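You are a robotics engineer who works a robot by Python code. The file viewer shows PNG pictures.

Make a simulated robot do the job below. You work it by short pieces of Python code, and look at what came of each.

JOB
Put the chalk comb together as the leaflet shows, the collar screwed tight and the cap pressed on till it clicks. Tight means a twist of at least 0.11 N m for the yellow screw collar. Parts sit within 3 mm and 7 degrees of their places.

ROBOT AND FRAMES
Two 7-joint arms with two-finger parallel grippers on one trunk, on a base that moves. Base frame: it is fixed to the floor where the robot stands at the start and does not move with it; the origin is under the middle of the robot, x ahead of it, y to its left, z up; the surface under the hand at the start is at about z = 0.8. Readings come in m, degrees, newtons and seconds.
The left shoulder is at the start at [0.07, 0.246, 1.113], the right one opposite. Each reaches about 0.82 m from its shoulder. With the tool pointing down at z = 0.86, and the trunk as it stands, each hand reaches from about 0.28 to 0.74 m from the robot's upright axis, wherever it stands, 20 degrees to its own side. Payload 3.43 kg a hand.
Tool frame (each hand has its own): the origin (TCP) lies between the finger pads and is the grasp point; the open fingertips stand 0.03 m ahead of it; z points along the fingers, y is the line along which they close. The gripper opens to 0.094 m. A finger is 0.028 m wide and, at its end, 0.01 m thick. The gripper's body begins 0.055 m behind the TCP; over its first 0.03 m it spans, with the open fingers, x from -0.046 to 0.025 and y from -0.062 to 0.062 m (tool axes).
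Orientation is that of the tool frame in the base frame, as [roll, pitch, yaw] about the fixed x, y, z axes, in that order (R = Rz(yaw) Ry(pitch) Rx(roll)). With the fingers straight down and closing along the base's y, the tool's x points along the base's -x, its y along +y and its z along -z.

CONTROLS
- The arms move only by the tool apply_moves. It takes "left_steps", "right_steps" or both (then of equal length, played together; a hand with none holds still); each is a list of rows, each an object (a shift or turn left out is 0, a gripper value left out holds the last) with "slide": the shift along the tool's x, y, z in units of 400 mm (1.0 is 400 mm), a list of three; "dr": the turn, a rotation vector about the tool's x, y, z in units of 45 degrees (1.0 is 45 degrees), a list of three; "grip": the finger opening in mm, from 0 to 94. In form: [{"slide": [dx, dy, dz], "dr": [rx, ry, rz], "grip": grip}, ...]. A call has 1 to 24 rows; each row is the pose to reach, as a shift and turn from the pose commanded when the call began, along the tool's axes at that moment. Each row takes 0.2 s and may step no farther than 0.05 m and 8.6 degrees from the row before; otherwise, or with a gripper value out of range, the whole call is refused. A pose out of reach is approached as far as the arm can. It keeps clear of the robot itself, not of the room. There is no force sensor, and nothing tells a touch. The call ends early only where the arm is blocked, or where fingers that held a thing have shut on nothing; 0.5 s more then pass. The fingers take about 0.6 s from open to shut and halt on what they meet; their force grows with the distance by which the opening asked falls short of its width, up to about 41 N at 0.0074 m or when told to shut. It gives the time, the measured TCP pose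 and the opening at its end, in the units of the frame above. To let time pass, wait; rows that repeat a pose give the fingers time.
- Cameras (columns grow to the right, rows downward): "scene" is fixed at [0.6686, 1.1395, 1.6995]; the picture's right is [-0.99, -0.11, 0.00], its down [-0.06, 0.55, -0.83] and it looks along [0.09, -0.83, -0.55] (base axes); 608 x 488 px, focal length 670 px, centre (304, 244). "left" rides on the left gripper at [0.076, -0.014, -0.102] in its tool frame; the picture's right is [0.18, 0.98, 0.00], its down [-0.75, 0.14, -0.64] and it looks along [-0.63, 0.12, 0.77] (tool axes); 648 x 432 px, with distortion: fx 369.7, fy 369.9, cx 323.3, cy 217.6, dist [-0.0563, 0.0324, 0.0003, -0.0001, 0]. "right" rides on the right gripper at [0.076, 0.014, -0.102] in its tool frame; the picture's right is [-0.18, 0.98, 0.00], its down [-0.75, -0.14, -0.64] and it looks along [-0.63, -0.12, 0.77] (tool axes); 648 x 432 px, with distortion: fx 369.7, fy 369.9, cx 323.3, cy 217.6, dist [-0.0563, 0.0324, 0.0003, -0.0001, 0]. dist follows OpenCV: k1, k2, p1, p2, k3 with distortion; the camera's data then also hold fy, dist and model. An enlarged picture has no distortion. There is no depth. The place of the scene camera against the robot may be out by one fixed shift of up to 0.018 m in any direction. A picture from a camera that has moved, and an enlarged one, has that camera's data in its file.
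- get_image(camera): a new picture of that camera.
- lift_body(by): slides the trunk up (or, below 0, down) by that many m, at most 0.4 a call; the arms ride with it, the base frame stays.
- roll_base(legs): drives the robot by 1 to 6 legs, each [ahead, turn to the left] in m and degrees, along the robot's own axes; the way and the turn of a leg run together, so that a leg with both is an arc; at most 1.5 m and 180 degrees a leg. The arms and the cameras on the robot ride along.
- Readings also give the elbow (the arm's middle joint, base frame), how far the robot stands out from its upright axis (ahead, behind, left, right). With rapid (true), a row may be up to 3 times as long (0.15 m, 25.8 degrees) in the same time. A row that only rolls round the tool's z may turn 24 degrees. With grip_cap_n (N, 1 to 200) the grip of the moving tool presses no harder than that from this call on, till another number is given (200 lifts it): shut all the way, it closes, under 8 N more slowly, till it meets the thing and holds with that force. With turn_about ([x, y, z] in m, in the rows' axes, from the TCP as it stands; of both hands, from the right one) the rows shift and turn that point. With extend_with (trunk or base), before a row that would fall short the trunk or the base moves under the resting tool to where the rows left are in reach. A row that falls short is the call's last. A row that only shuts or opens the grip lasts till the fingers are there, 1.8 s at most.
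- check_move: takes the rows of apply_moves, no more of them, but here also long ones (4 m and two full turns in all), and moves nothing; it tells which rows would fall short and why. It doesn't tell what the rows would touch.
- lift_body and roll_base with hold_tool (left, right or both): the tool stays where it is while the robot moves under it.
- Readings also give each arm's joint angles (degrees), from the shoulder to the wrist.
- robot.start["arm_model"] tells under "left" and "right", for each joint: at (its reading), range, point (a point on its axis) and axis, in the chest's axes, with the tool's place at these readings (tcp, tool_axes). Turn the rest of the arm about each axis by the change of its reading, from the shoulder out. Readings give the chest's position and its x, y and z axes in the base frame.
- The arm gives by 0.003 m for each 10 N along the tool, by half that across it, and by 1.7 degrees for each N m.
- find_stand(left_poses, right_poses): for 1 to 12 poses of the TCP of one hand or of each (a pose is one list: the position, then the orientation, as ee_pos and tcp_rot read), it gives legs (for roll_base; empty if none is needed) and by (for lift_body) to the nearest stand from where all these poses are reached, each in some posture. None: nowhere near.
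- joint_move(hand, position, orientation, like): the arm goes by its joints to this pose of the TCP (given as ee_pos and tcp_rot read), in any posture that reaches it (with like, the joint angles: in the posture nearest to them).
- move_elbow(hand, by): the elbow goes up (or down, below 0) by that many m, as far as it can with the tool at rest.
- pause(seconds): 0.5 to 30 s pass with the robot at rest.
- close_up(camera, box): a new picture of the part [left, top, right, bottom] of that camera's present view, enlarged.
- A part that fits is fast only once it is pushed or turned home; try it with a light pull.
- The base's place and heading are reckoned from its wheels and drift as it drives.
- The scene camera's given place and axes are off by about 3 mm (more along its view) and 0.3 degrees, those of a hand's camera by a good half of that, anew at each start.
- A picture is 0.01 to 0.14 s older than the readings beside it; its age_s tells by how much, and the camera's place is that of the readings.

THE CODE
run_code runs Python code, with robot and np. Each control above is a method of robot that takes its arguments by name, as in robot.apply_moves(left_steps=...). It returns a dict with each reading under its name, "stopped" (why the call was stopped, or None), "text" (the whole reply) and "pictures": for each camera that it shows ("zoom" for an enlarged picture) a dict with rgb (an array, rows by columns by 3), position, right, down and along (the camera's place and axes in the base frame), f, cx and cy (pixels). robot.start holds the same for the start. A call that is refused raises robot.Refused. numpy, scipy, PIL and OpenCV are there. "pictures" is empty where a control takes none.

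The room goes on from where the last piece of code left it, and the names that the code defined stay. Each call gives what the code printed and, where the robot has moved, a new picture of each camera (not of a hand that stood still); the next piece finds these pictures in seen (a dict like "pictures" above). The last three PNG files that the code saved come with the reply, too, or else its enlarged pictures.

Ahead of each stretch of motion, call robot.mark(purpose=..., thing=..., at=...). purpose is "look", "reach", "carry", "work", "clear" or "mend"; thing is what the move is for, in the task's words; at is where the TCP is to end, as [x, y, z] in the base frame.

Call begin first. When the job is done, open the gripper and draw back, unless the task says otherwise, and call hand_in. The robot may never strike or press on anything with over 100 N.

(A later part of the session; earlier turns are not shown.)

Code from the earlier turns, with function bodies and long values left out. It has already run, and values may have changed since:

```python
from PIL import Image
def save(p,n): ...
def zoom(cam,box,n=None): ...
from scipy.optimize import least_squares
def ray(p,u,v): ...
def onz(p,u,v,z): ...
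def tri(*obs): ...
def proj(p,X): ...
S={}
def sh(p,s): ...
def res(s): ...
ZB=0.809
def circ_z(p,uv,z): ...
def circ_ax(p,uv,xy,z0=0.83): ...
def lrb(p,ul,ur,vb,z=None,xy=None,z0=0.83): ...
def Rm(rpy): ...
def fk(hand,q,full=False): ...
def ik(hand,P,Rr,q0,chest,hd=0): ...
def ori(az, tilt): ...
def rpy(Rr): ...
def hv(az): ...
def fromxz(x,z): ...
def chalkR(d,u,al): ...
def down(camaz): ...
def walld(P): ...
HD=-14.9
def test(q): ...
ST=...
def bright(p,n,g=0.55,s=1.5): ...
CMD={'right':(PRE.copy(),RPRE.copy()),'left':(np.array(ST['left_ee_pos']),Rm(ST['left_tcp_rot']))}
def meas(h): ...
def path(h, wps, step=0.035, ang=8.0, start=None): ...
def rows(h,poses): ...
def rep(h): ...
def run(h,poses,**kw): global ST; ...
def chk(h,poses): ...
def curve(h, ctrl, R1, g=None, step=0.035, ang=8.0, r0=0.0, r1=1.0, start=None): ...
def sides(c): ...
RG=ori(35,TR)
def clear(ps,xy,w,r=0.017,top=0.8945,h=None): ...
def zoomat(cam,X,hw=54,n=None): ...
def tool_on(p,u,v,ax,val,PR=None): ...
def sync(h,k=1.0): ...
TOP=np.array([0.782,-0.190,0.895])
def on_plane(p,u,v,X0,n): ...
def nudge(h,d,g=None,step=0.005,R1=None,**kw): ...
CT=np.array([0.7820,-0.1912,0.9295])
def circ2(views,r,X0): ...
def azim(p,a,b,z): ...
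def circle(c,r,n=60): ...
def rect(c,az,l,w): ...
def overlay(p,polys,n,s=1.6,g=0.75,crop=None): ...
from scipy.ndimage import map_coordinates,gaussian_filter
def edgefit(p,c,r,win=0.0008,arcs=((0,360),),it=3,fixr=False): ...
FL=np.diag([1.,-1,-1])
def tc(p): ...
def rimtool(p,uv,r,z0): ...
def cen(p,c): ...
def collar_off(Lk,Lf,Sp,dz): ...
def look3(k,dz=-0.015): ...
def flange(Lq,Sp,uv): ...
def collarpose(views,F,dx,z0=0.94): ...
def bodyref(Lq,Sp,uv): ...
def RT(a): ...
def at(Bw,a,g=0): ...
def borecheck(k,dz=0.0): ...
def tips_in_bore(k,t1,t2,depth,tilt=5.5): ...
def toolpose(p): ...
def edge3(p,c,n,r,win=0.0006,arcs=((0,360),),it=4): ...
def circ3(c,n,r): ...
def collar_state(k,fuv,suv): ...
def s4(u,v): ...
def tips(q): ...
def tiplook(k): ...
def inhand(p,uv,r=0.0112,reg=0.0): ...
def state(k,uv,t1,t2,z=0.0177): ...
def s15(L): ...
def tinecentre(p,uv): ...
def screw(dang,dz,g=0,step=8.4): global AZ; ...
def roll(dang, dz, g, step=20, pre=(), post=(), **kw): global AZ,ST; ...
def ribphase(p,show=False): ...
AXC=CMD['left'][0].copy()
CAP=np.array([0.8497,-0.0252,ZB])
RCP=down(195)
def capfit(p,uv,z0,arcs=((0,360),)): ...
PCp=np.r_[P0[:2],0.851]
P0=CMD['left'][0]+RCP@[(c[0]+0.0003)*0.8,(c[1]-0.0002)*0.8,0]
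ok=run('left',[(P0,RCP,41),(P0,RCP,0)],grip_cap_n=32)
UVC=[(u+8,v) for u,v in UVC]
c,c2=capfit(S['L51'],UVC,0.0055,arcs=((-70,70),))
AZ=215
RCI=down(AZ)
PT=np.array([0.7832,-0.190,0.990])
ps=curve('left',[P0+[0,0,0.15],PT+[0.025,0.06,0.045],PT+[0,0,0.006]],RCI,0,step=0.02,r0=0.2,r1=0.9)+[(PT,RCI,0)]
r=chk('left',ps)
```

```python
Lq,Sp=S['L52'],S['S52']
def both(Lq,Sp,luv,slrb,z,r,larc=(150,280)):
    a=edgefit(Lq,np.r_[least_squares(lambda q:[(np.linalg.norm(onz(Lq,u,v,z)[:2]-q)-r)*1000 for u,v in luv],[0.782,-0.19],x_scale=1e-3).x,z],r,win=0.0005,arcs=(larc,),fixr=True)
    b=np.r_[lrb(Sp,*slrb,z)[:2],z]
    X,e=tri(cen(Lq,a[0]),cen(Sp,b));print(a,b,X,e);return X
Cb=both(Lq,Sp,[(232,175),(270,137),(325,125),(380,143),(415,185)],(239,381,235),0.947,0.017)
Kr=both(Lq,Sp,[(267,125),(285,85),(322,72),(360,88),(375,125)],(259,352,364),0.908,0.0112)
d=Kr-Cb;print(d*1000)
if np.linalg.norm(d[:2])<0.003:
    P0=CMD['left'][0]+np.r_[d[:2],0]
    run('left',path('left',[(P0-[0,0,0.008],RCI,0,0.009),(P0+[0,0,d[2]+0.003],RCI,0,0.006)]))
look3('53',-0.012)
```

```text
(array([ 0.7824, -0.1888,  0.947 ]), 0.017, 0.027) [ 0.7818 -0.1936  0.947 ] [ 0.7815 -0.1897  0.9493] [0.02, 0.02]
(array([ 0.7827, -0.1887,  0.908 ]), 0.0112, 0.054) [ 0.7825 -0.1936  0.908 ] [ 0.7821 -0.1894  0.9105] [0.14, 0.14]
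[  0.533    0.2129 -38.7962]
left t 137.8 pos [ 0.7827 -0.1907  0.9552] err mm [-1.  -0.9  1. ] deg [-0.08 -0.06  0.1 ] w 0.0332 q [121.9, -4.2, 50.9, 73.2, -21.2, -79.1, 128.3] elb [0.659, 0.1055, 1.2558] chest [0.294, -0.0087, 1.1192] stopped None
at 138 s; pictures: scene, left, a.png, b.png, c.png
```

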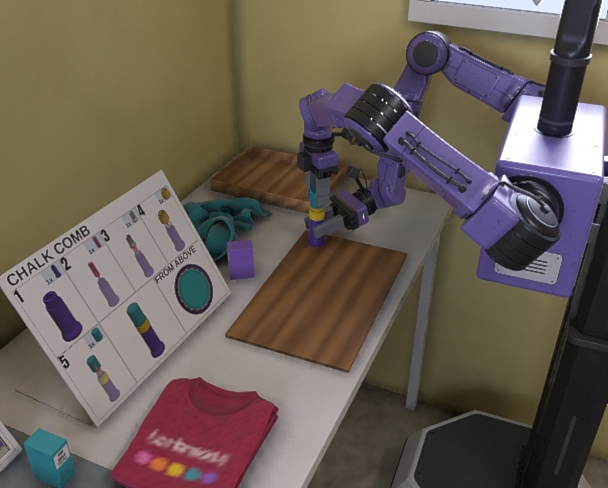

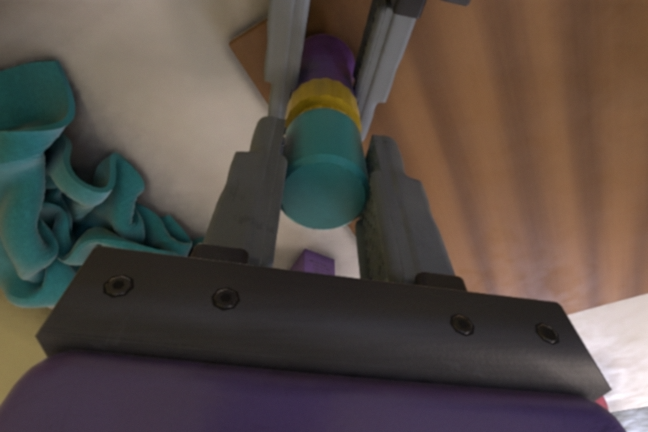

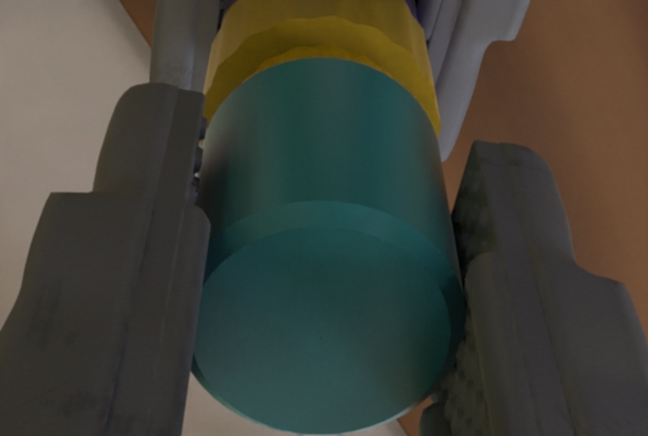

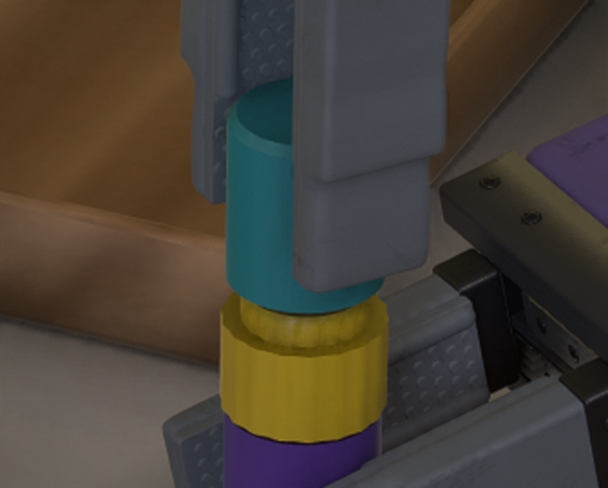

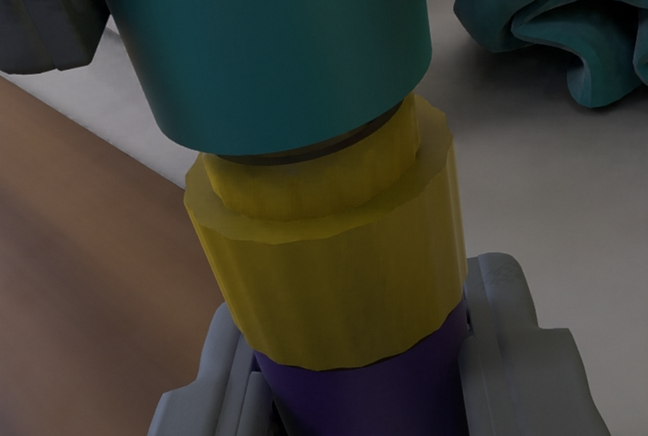

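```python
def fit3(p,uv,r,z0):
    o=least_squares(lambda q:[(np.linalg.norm(onz(p,u,v,q[2])[:2]-q[:2])-r)*1000 for u,v in uv],[0.782,-0.191,z0],x_scale=1e-3); return o.x
Rp=S['R53'];Sp=S['S53']
cuv=[(160,130),(180,146),(235,156),(290,149),(350,128),(400,100),(425,72),(431,52)]
kuv=[(185,200),(198,223),(230,238),(270,244),(310,240),(350,229),(390,211),(422,190),(446,160),(454,135),(446,113),(187,176)]
a=fit3(Rp,cuv,0.017,0.912);b=fit3(Rp,kuv,0.0181,0.902);print(a,b,(b-a)*1000)
a2=tri(cen(Rp,a),cen(Sp,np.r_[lrb(Sp,227,385,315,0.911)[:2],0.911]));b2=tri(cen(Rp,b),cen(Sp,np.r_[lrb(Sp,220,388,358,0.901)[:2],0.901]));print(a2,b2,(b2[0]-a2[0])*1000)
overlay(Rp,[circle(a,0.017),circle(b,0.0181)],'a.png',1.4,0.6)
```

```text
[ 0.7827 -0.1902  0.9139] [ 0.7838 -0.19    0.9025] [  1.036    0.2254 -11.313 ]
(array([ 0.7829, -0.1889,  0.9125]), [1.16, 1.16]) (array([ 0.7831, -0.1897,  0.902 ]), [0.92, 0.92]) [  0.2647  -0.7284 -10.5814]
at 138 s; pictures: a.png
```

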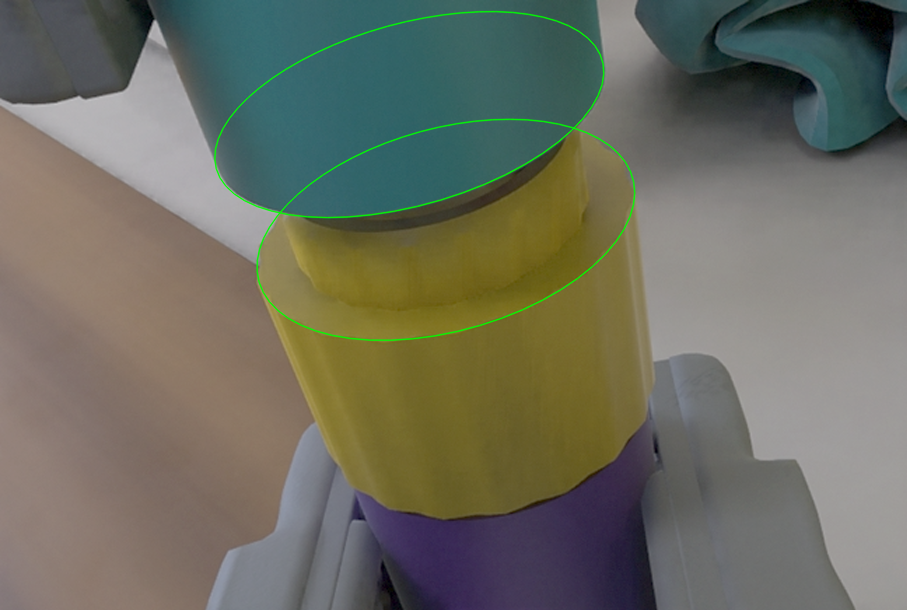

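```python
PZ=CMD['left'][0]+[0.0004,-0.0004,0]
robot.mark(purpose='work',thing='teal cap',at=(PZ-[0,0,0.0107]).tolist())
run('left',path('left',[(PZ-[0,0,0.001],RCI,0),(PZ-[0,0,0.008],RCI,0,0.002)]))
look3('54',-0.012)
```

```text
left t 138.9 pos [ 0.7837 -0.1919  0.951 ] err mm [-0.4 -1.7  4.8] deg [-0.08 -0.06  0.1 ] w 0.0332 q [121.3, -4.6, 50.5, 72.7, -21.3, -78.7, 128.0] elb [0.6595, 0.1, 1.2534] chest [0.2936, -0.0086, 1.1193] stopped None
at 139 s; pictures: scene, left, a.png, b.png, c.png
```

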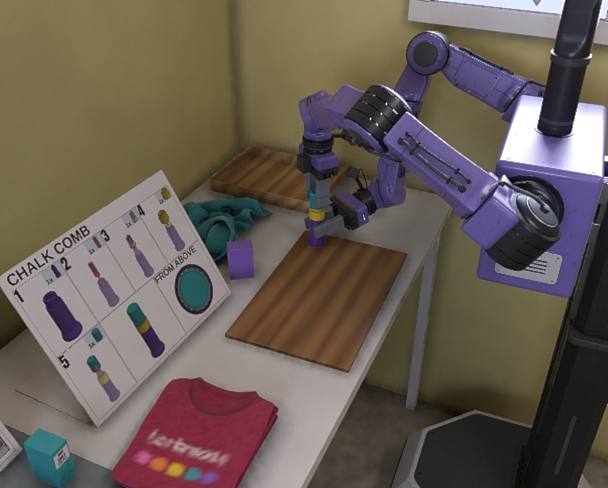

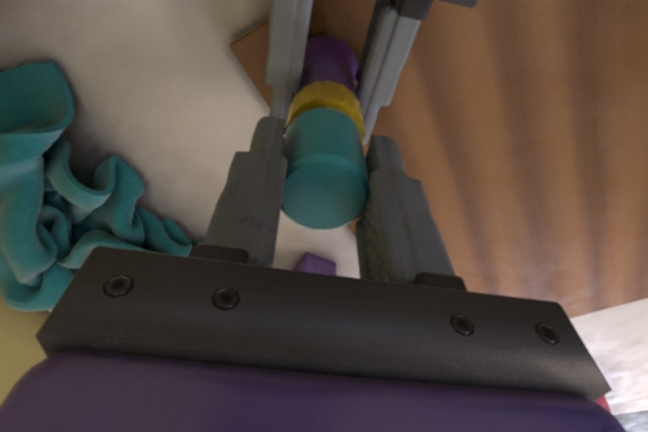

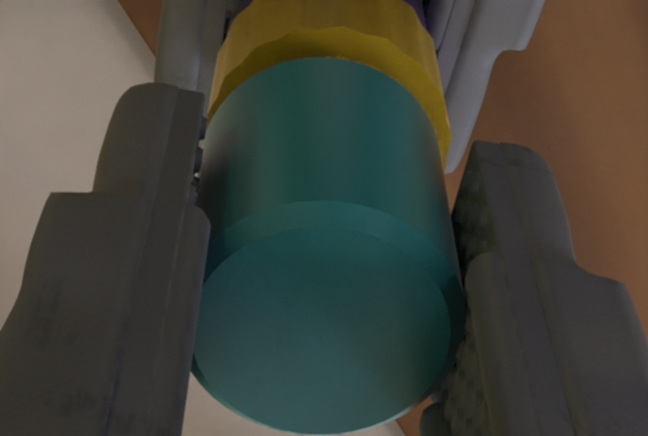

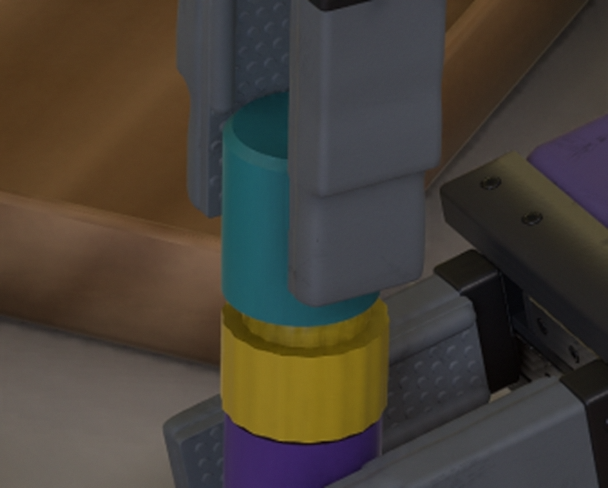

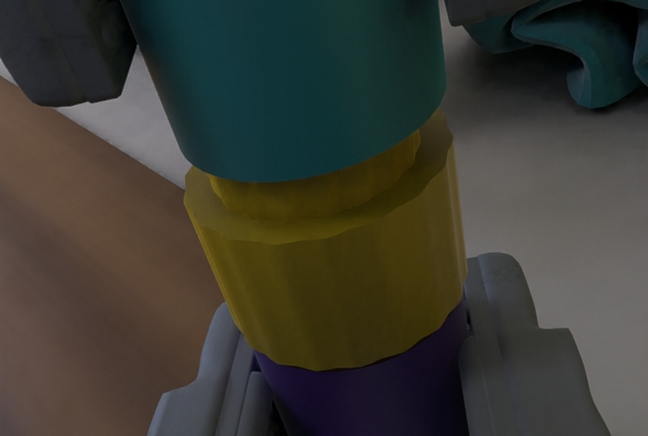

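```python
def fixR(p):
    q=dict(p)
    for k in('position','right','down','along'): q[k]=S['R53'][k]
    return q
def capoff(k,zc,scap):
    Rp=fixR(S['R'+k]);Sp=S['S'+k];q=tc(S['L'+k])
    # left camera: sideways (tool y) offset of the collar's shoulder against the cap's lower rim
    cb=edgefit(q,np.r_[circ_z(q,[(207,120),(250,75),(320,57),(390,78),(432,130)],-0.0425)[0][:2],-0.0425],0.017,win=0.0007,arcs=((-64,65),),fixr=True)
    zs=0.0425+zc
    ks=min([edgefit(q,[x0,y0,-zs],0.018,win=0.0009,arcs=((-60,61),),fixr=True) for x0 in(-.001,0,.001) for y0 in (-.001,0,.001)],key=lambda t:t[2])
    print('left cam: cap',FL@cb[0]*1000,cb[2],'collar',FL@ks[0]*1000,ks[2])
    overlay(q,[circle(cb[0],0.017),circle(ks[0],0.018)],'a.png',2,0.6,crop=(150,0,520,220))
    # scene camera: silhouettes
    im=Sp['rgb'].astype(float); teal=gaussian_filter((im[...,1]+im[...,2])/2-im[...,0],0.7); yel=gaussian_filter((im[...,0]+im[...,1])/2-im[...,2],0.7)
    def edge(m,v0,v1,u0,u1,s):
        g=s*np.gradient(m[v0:v1,u0:u1].mean(0)); i=np.argmax(g); w=np.clip(g[max(i-3,0):i+4],0,None); return u0+(np.arange(max(i-3,0),max(i-3,0)+len(w))*w).sum()/w.sum()
    cl=edge(teal,scap-30,scap,205,245,1);kl=edge(yel,335,365,205,240,1);kr=edge(yel,335,365,370,400,-1)
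    s=(kr-kl)/36.0; print('scene: cap left',cl,'collar',kl,kr,'px/mm',s,'collar - cap in x',((cl+17*s)-(kl+kr)/2-0.8)/s)
    return Rp
Rp=capoff('53',0.0107,270);Rp=capoff('54',0.007,285)
b=fit3(Rp,kuv,0.0181,0.902)
for dz in (0.0065,0.007,0.0075):
    a=edgefit(Rp,np.r_[circ_z(Rp,[(187,158),(210,175),(260,182),(320,175),(380,153),(425,122),(445,88)],b[2]+dz)[0][:2],b[2]+dz],0.017,win=0.0006,arcs=((150,295),),fixr=True);print(dz,(b-a[0])*1000,a[2])
overlay(Rp,[circle(b+[0,0,0.007],0.017),circle(b,0.0181)],'b.png',1.4,0.6)
```

```text
left cam: cap [-0.5128  0.1425 42.5   ] 0.036 collar [-0.3763  0.2118 53.2   ] 0.139
scene: cap left 225.2929116178161 collar 220.36628698815173 387.31569163538404 px/mm 4.63748346242312 collar - cap in x -0.11015863170147108
left cam: cap [-0.4926  0.197  42.5   ] 0.033 collar [-0.1534  1.3725 49.5   ] 0.143
scene: cap left 221.02610440074872 collar 221.1207229213385 388.1455885289375 px/mm 4.639579600211082 collar - cap in x -1.1928231860811513
0.0065 [-1.3294  0.0923 -6.5   ] 0.059
0.007 [-0.7166  0.6444 -7.    ] 0.03
0.0075 [-0.1019  1.2084 -7.5   ] 0.054
at 139 s; pictures: a.png, b.png
```

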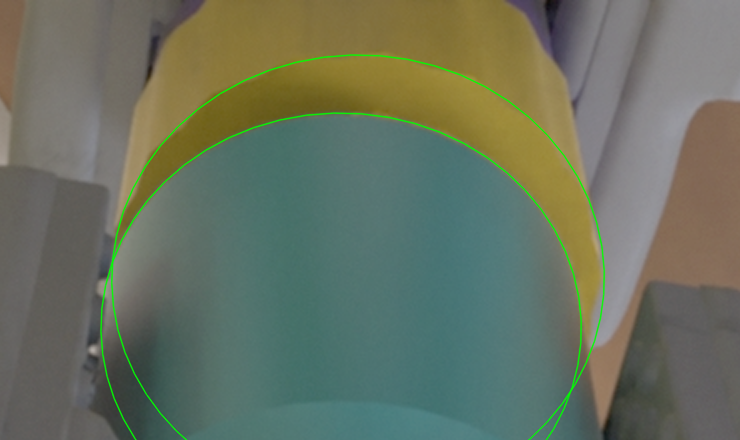

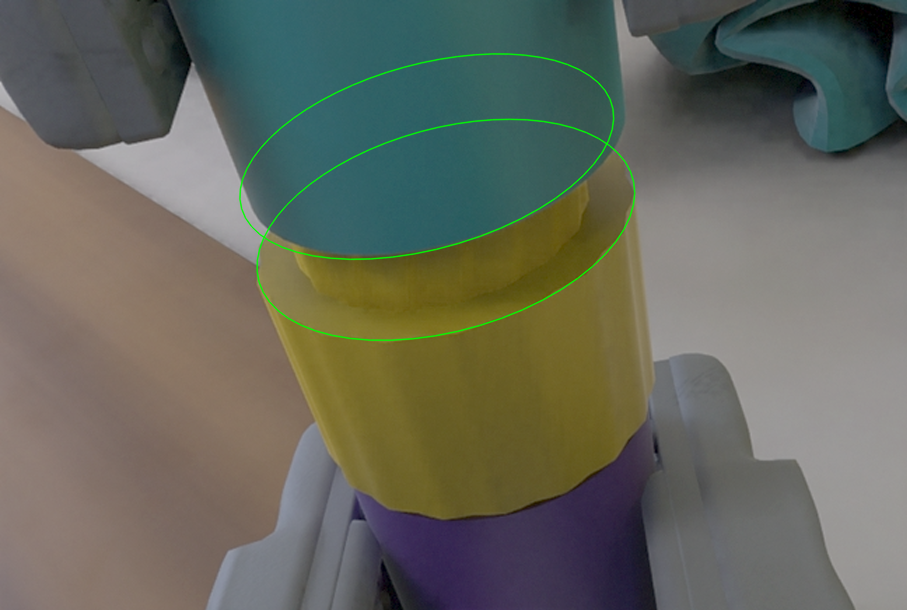

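```python
P0=CMD['left'][0]+[0,0,0.0033]
run('left',[(P0,RCI,0),(P0+[-0.0005,0.0004,0],RCI,0),(P0+[-0.0009,0.0007,0],RCI,0)])
look3('55',-0.012)
Rp=capoff('55',0.0065,285)
overlay(Rp,[circle(b+[0,0,0.007],0.017),circle(b,0.0181)],'c.png',1.4,0.6)
```

```text
left t 139.6 pos [ 0.7827 -0.1904  0.9496] err mm [-0.5 -0.9  0.1] deg [-0.08 -0.06  0.1 ] w 0.0332 q [121.1, -3.9, 51.3, 73.4, -22.2, -79.0, 128.7] elb [0.6623, 0.1055, 1.2511] chest [0.294, -0.0087, 1.1191] stopped None
left cam: cap [-0.4977  0.1824 42.5   ] 0.03 collar [-0.2496 -0.0261 49.    ] 0.134
scene: cap left 224.98207344057468 collar 220.45997270999604 387.866095412051 px/mm 4.650170075057082 collar - cap in x -0.19957750566080987
at 140 s; pictures: scene, b.png, a.png, c.png
```

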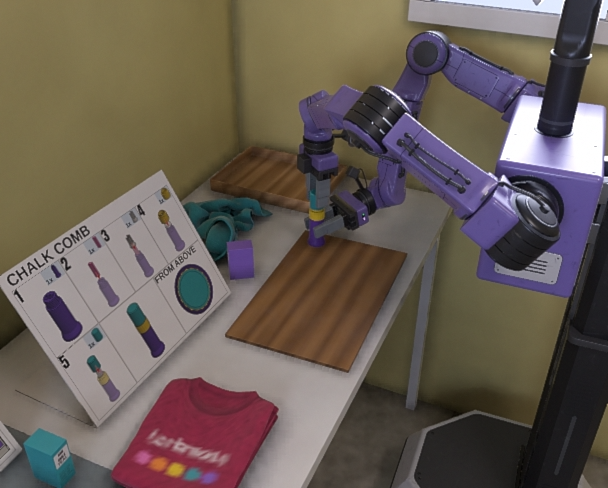

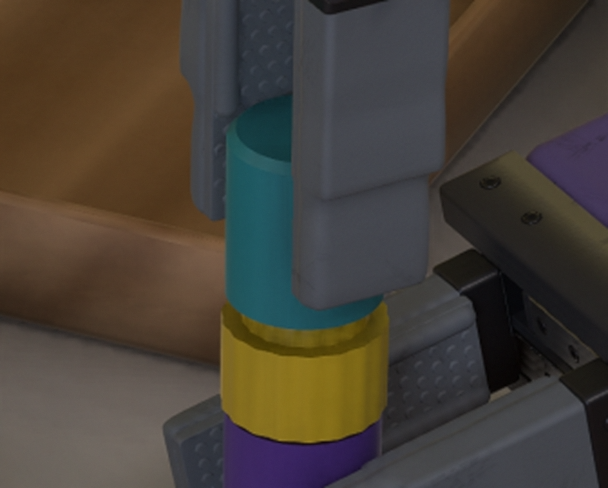

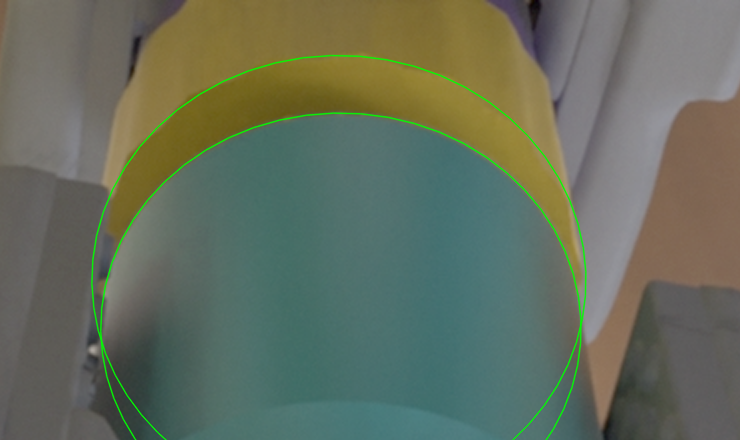

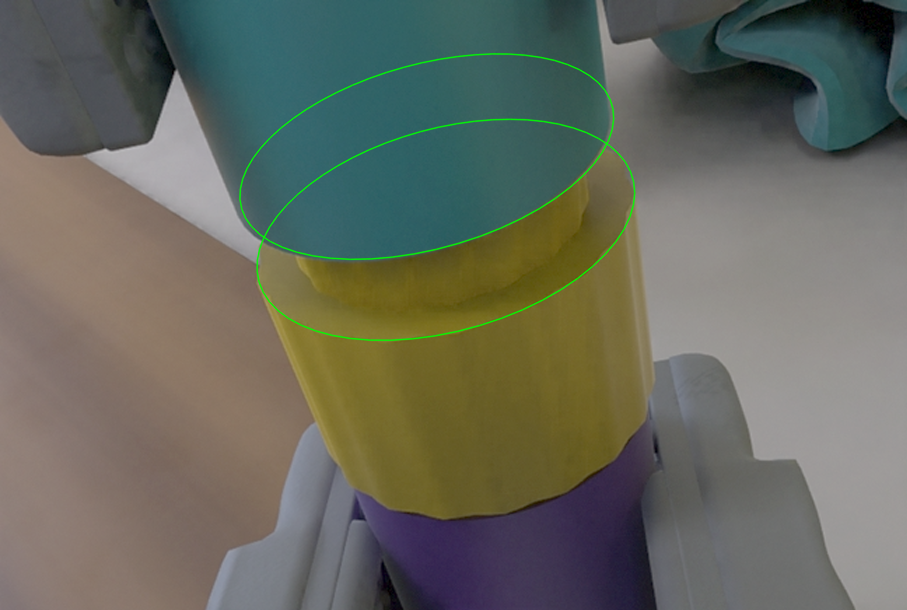

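```python
P0=CMD['left'][0].copy()
run('left',path('left',[(P0-[0,0,0.008],RCI,0,0.0016)]))
look3('56',-0.012)
overlay(fixR(S['R56']),[circle(b,0.017)],'c.png',1.4,0.6)
```

```text
left t 140.8 pos [ 0.7811 -0.1891  0.9439] err mm [-2.1  0.4  2.4] deg [-0.19 -0.25  0.1 ] w 0.0332 q [120.7, -4.1, 50.9, 73.6, -22.8, -77.9, 128.5] elb [0.6631, 0.1008, 1.2518] chest [0.2936, -0.0087, 1.1193] stopped None
at 141 s; pictures: scene, left, a.png, b.png, c.png
```

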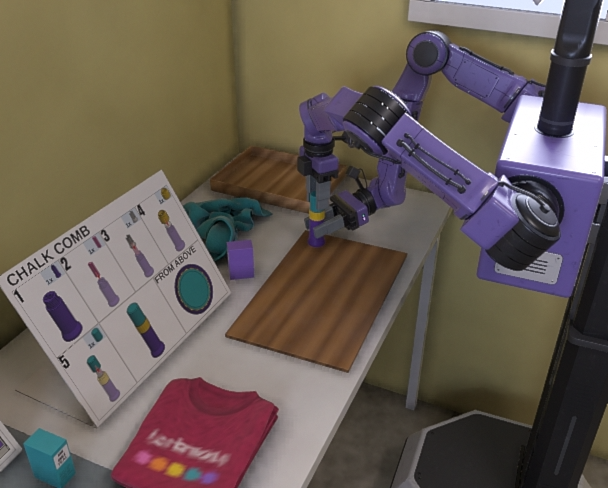

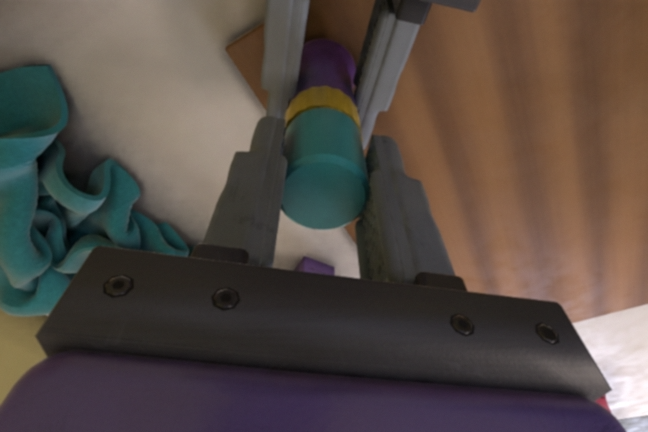

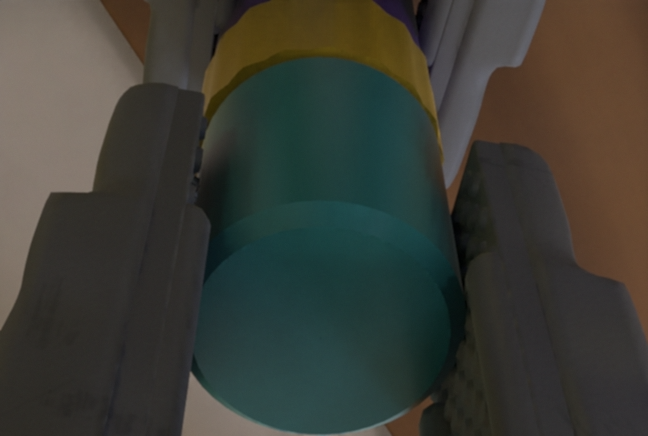

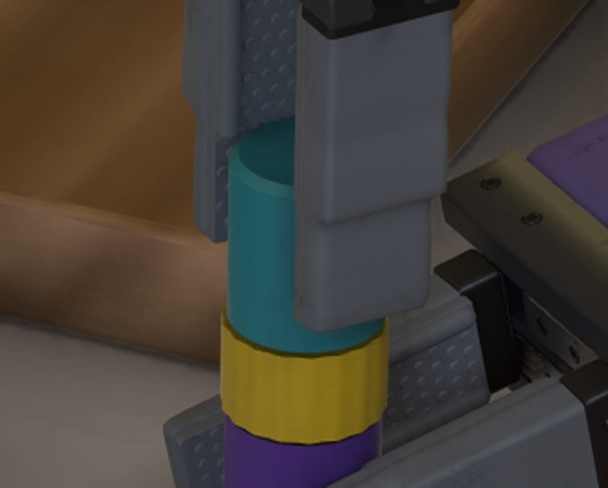

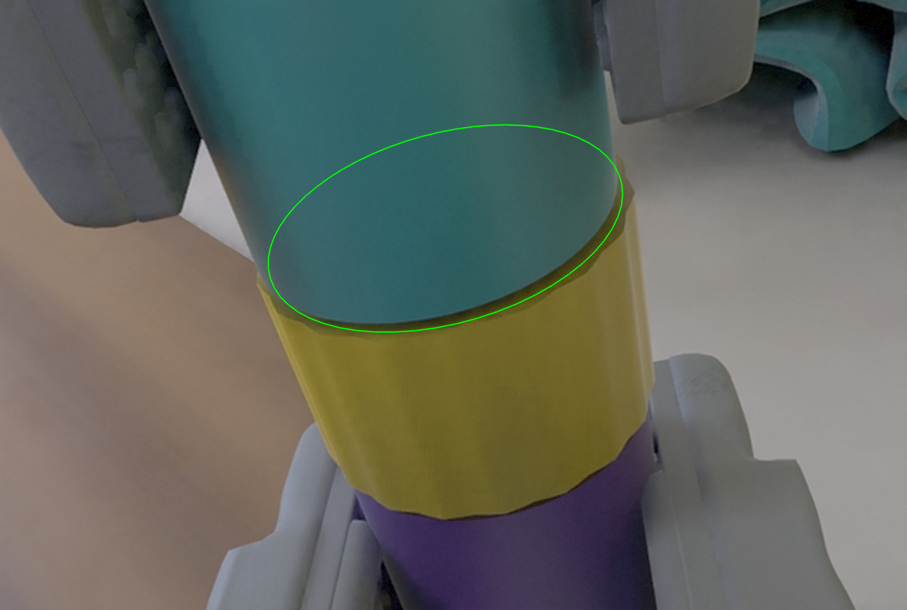

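```python
def capgap(k):
    Rp=fixR(S['R'+k]); im=Rp['rgb'].astype(float); teal=gaussian_filter((im[...,2]-im[...,0])/(im.sum(2)+10),0.7)
    out=[]
    for u in (240,280,330,390):
        g=-np.gradient(teal[150:270,u-2:u+3].mean(1)); i=np.argmax(g); w=np.clip(g[i-3:i+4],0,None); out.append(150+(np.arange(i-3,i+4)*w).sum()/w.sum())
    return np.round(out,1)
P0=CMD['left'][0].copy()
run('left',path('left',[(P0-[0,0,0.005],RCI,0,0.0017)]))
look3('57',-0.012)
print(capgap('55'),capgap('56'),capgap('57'),meas('right')[0])
overlay(fixR(S['R57']),[circle(b,0.017)],'c.png',1.4,0.6)
```

```text
left t 141.6 pos [ 0.7831 -0.1893  0.9431] err mm [-0.1  0.2  6.6] deg [-0.13 -0.34  0.1 ] w 0.0332 q [120.6, -4.4, 50.7, 73.2, -22.8, -77.9, 128.5] elb [0.6636, 0.1033, 1.2509] chest [0.2936, -0.0088, 1.1195] stopped None
[186.1 184.2 173.  156.3] [229.8 231.1 222.6 196.8] [234.4 237.4 230.1 206.7] [ 0.7741 -0.1961  0.8594]
at 142 s; pictures: scene, a.png, b.png, c.png
```

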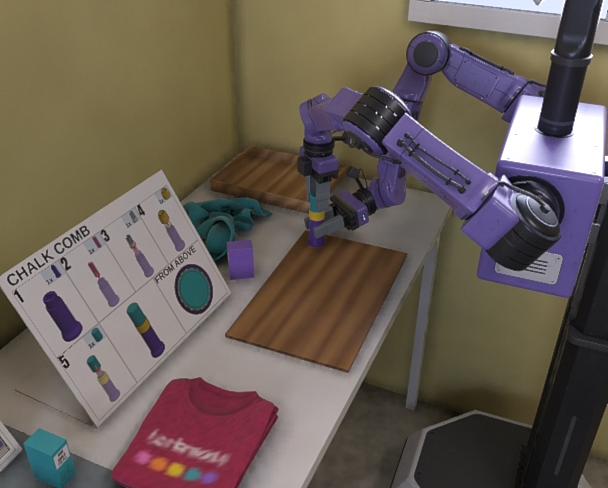

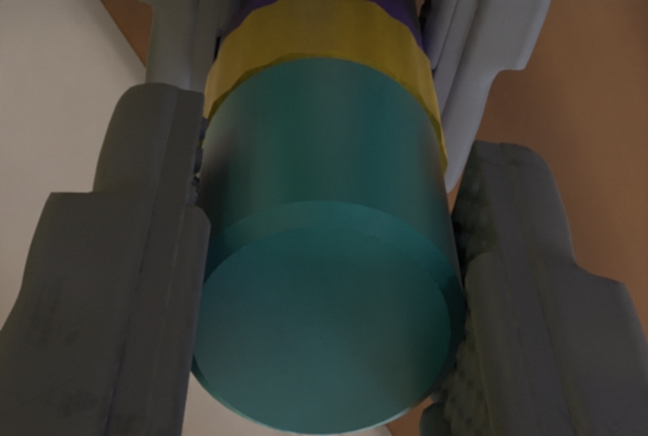

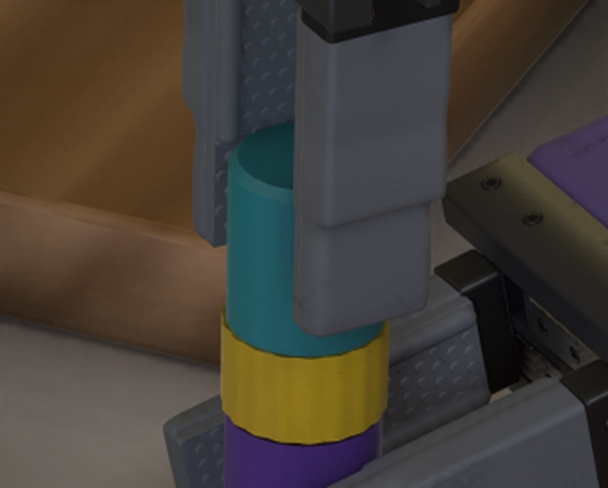

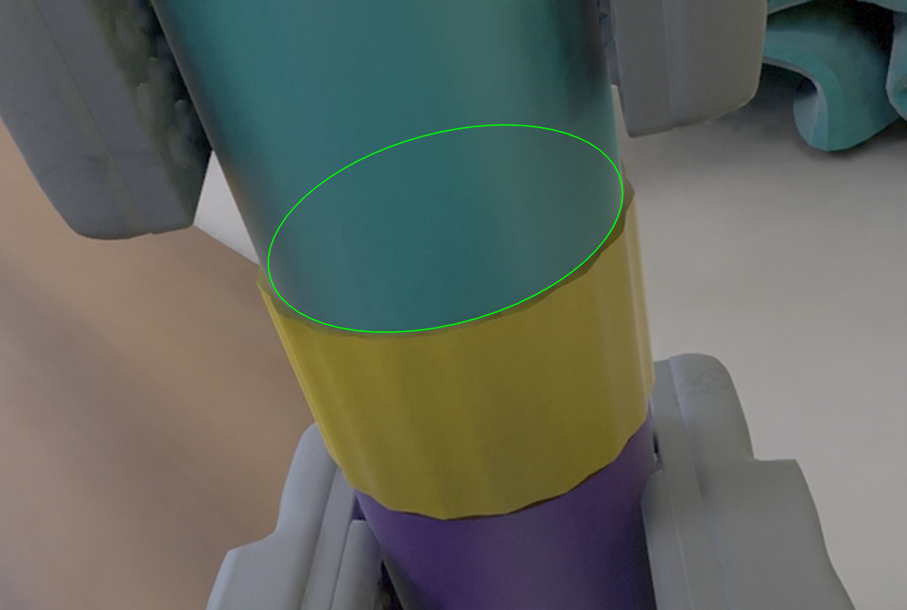

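```python
PPRESS=CMD['left'][0].copy()
robot.mark(purpose='work',thing='teal cap',at=(PPRESS+[0,0,0.008]).tolist())
run('left',path('left',[(PPRESS+[0,0,0.006],RCI,0,0.003),(PPRESS+[0,0,0.0081],RCI,0,0.0011)]))
look3('58',-0.012)
print(capgap('57'),capgap('58'),meas('right')[0])
overlay(fixR(S['R58']),[circle(b,0.017)],'c.png',1.4,0.6)
```

```text
left t 142.5 pos [ 0.7831 -0.1889  0.9433] err mm [-0.1  0.6 -1.3] deg [-0.16 -0.12  0.2 ] w 0.0332 q [120.9, -4.2, 50.6, 73.6, -22.6, -77.7, 128.3] elb [0.6604, 0.1004, 1.2523] chest [0.2943, -0.0086, 1.1196] stopped None
[234.4 237.4 230.1 206.7] [234.1 236.9 229.7 206.2] [ 0.774  -0.1959  0.8596]
at 143 s; pictures: scene, a.png, b.png, c.png
```

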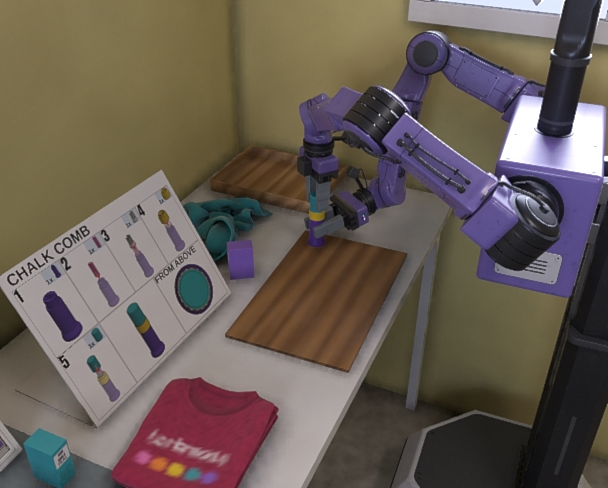

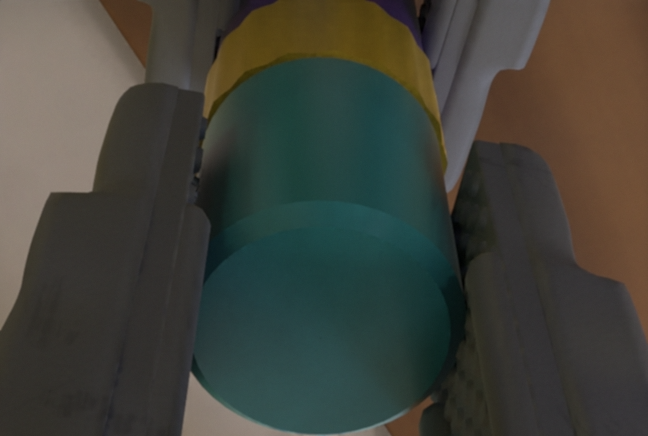

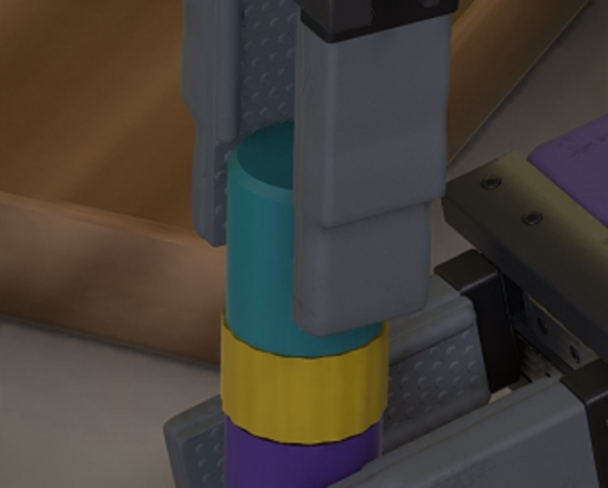

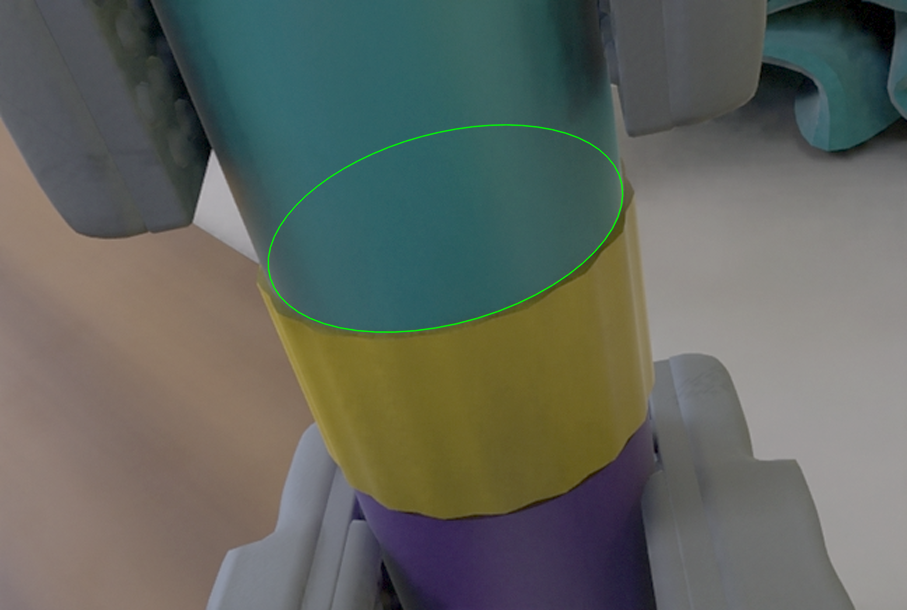

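```python
run('left',path('left',[(PPRESS+[0,0,0.0097],RCI,0,0.0009)]))
look3('59',-0.012)
print(capgap('57'),capgap('59'),meas('right')[0])
overlay(fixR(S['R59']),[circle(b,0.017)],'c.png',1.4,0.6)
```

```text
left t 143.1 pos [ 0.7822 -0.1883  0.9441] err mm [-1.   1.2 -2.1] deg [-0.19 -0.25  0.2 ] w 0.0332 q [121.0, -4.3, 50.6, 73.7, -22.6, -77.7, 128.4] elb [0.6613, 0.1002, 1.2517] chest [0.2945, -0.0086, 1.1197] stopped None
[234.4 237.4 230.1 206.7] [234.  236.9 229.3 206. ] [ 0.7741 -0.1957  0.86  ]
at 143 s; pictures: scene, a.png, b.png, c.png
```

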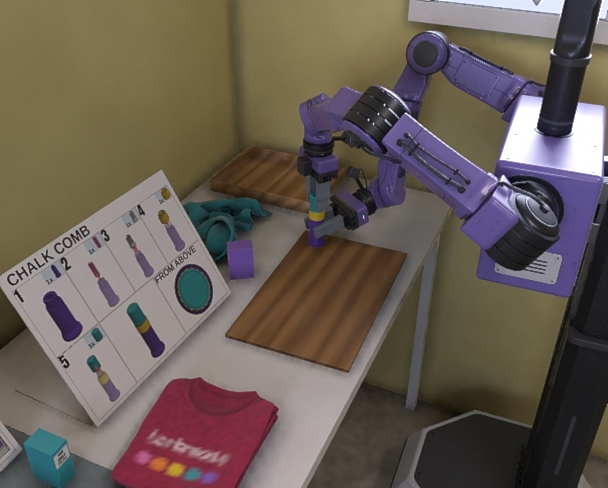

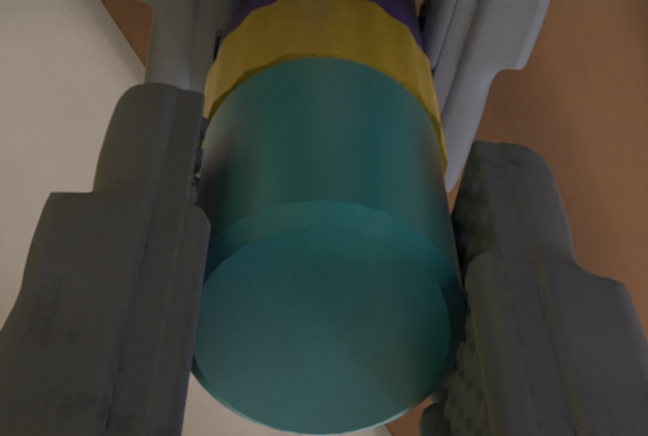

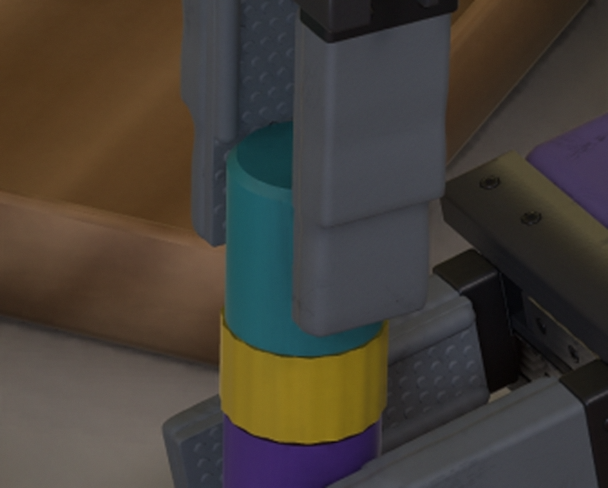

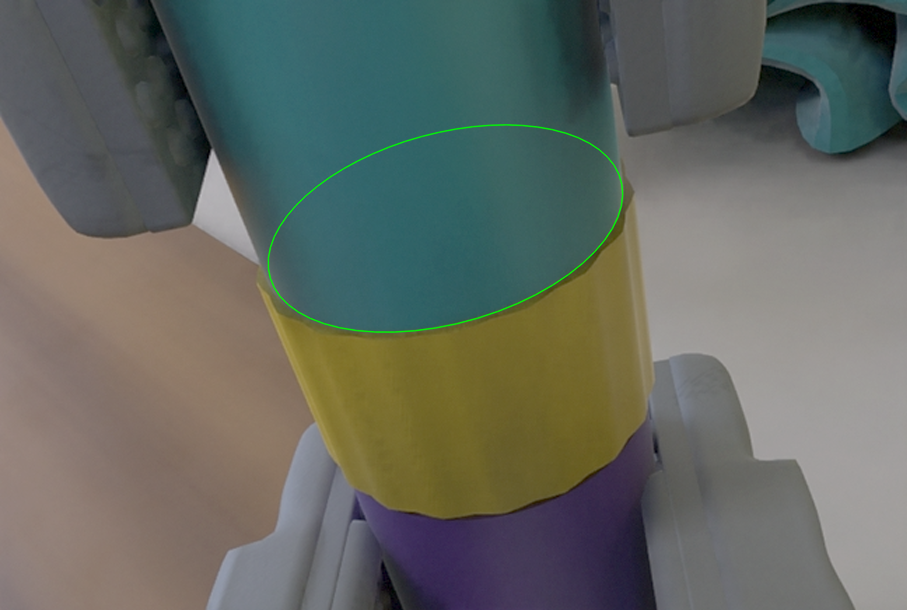

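```python
P0=PPRESS+[0,0,0.0057]; PE=np.array([0.76,-0.03,1.06])
robot.mark(purpose='clear',thing='teal cap',at=PE.tolist())
ps=path('left',[(P0,RCI,0,0.004),(P0,RCI,70),(P0+[0,0,0.045],RCI,80,0.015)])
ps+=curve('left',[P0+[0,0.01,0.105],PE],down(195),94,step=0.025,start=(P0+[0,0,0.045],RCI))
run('left',ps)
S['S60']=zoomat('scene',TOP+[0,0,-0.02],42,'a.png')
S['R60']=zoom('right',[150,0,450,200],'b.png');print(capgap('60'),meas('right')[0],CMD['right'][0])
```

```text
left t 146.6 pos [ 0.759  -0.0305  1.0616] err mm [-1.  -0.5  1.6] deg [-0.07 -0.12 -0.  ] w 0.094 q [139.6, 28.5, 55.0, 104.2, -22.8, -91.0, 114.0] elb [0.6337, 0.2766, 1.3145] chest [0.2942, -0.0086, 1.12] stopped None
[233.9 237.  229.8 206.6] [ 0.7743 -0.1962  0.8595] [ 0.775  -0.1956  0.8587]
at 147 s; pictures: scene, left, a.png, b.png
```

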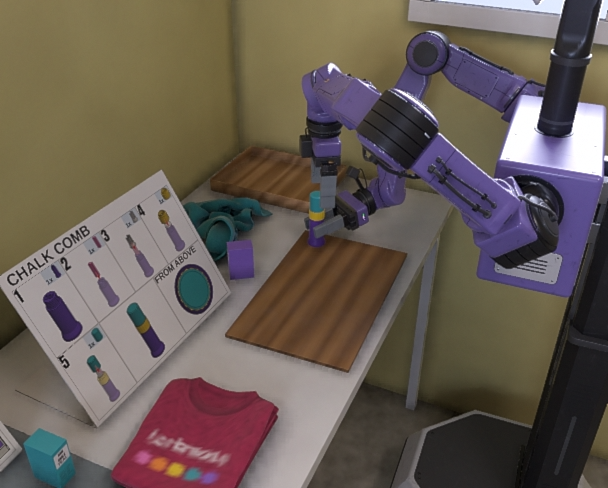

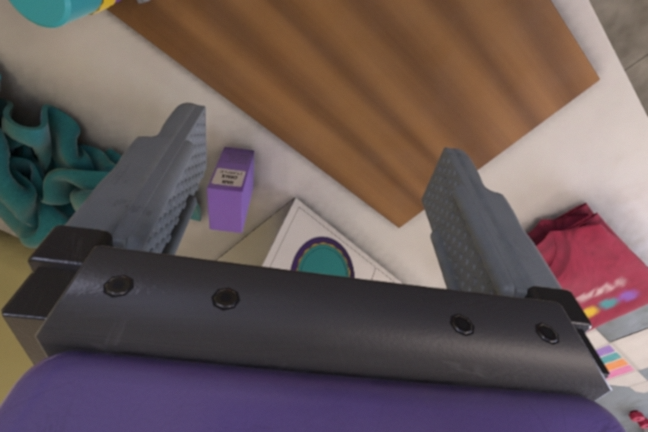

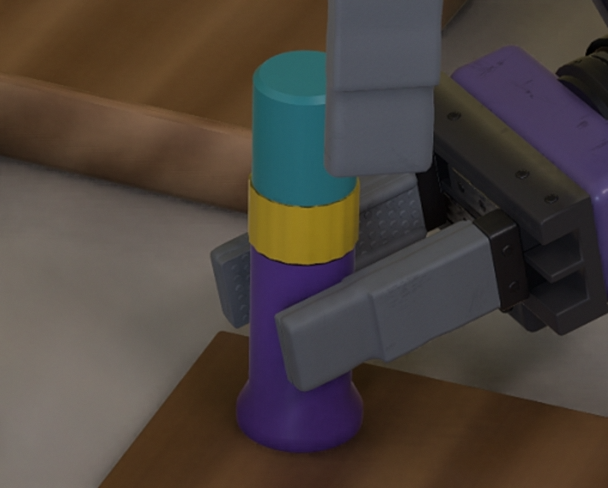

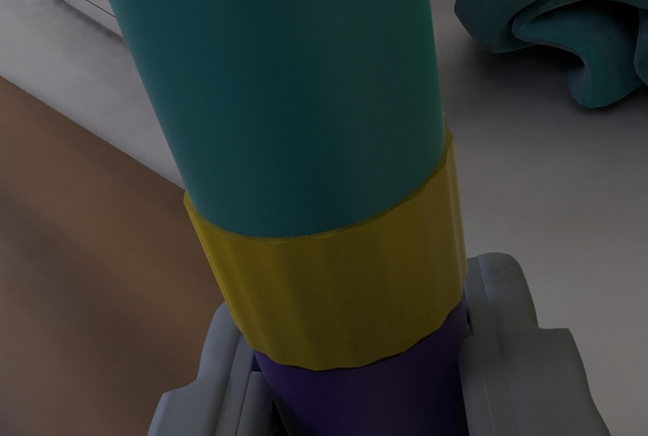

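```python
P0=CMD['right'][0].copy(); P1=P0-RG[:,2]*0.05; P2=P1-hv(15)*0.05+[0,0,0.025]
q,e,pp=ik('right',P2,RG,ST['right_joint angles'],np.array(ST['chest position']),HD);print(q,e,walld(pp[[3,5]]))
robot.mark(purpose='clear',thing='purple body',at=P2.tolist())
ps=[(P0,RG,42),(P0,RG,94)]+path('right',[(P1,RG,94,0.01),(P2,RG,94,0.014)])
r=chk('right',ps)
if walld(pp[[3,5]]).min()>0.095 and 'every row' in r['text']: run('right',ps)
S['S61']=zoomat('scene',TOP+[0,0,-0.02],42,'a.png')
fin=robot.get_image(camera='scene')['pictures']['scene']['rgb']
Image.fromarray(np.hstack([robot.start['pictures']['scene']['rgb'][130:,:470],fin[130:,:470]])).save('b.png')
```

```text
[126.7682  15.9768   1.7959 131.9614 -82.8284  84.9124 144.3305] 0.004001299482911903 [0.0994 0.1631]
every row is in reach
right t 149.7 pos [ 0.6874 -0.2369  0.8929] err mm [ 0.8 -0.3 -1.2] deg [-0.16  0.01 -0.19] w 0.0937 q [126.8, 16.4, 2.1, 131.9, -82.6, 84.3, 144.2] elb [0.5099, -0.4068, 1.2625] chest [0.294, -0.0085, 1.12] stopped None
at 150 s; pictures: scene, right, a.png, b.png
```

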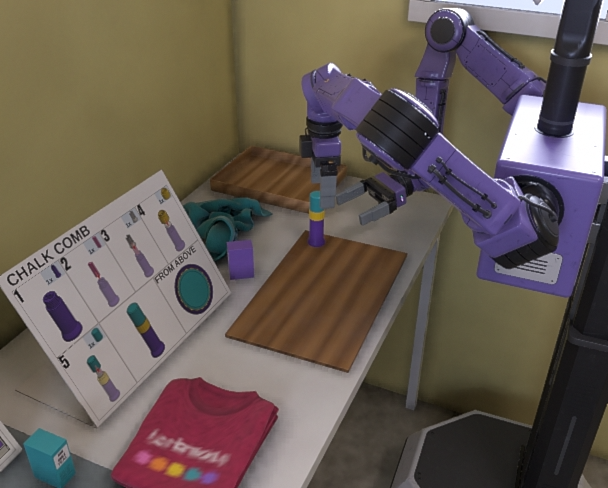

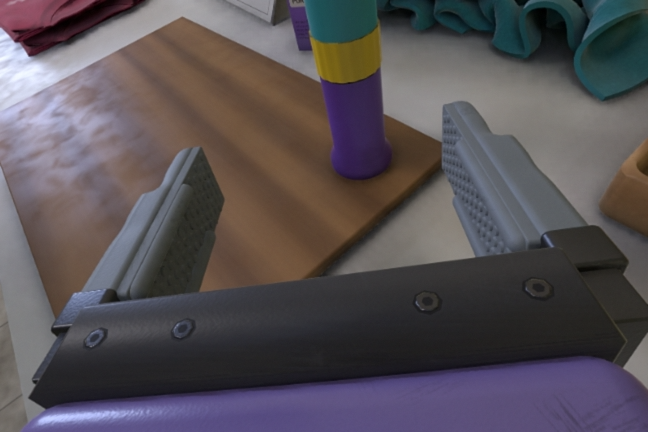

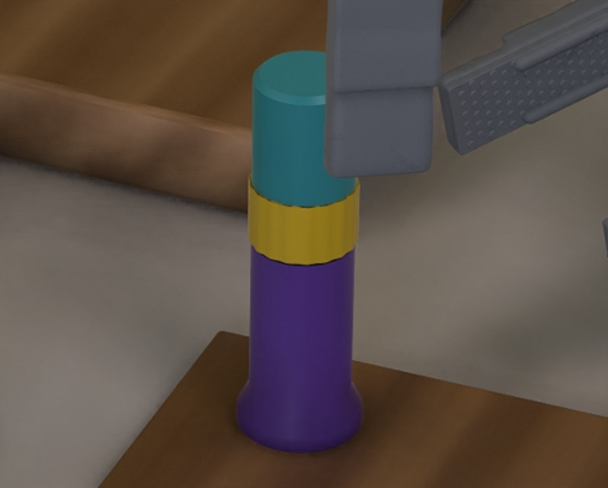

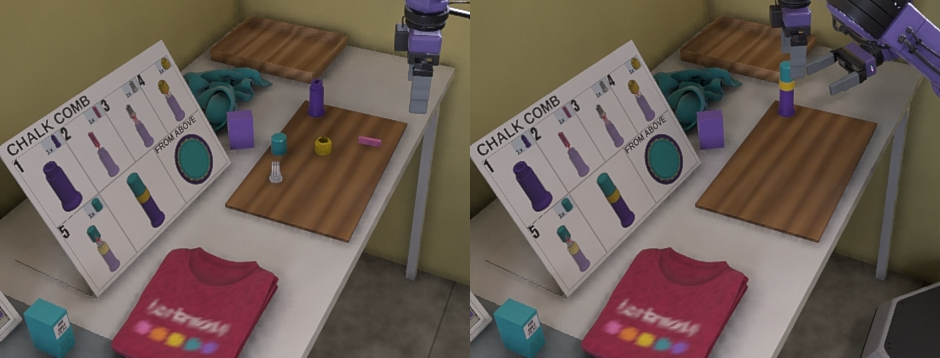

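Request:
hand_in()

```text
Handed in.
```

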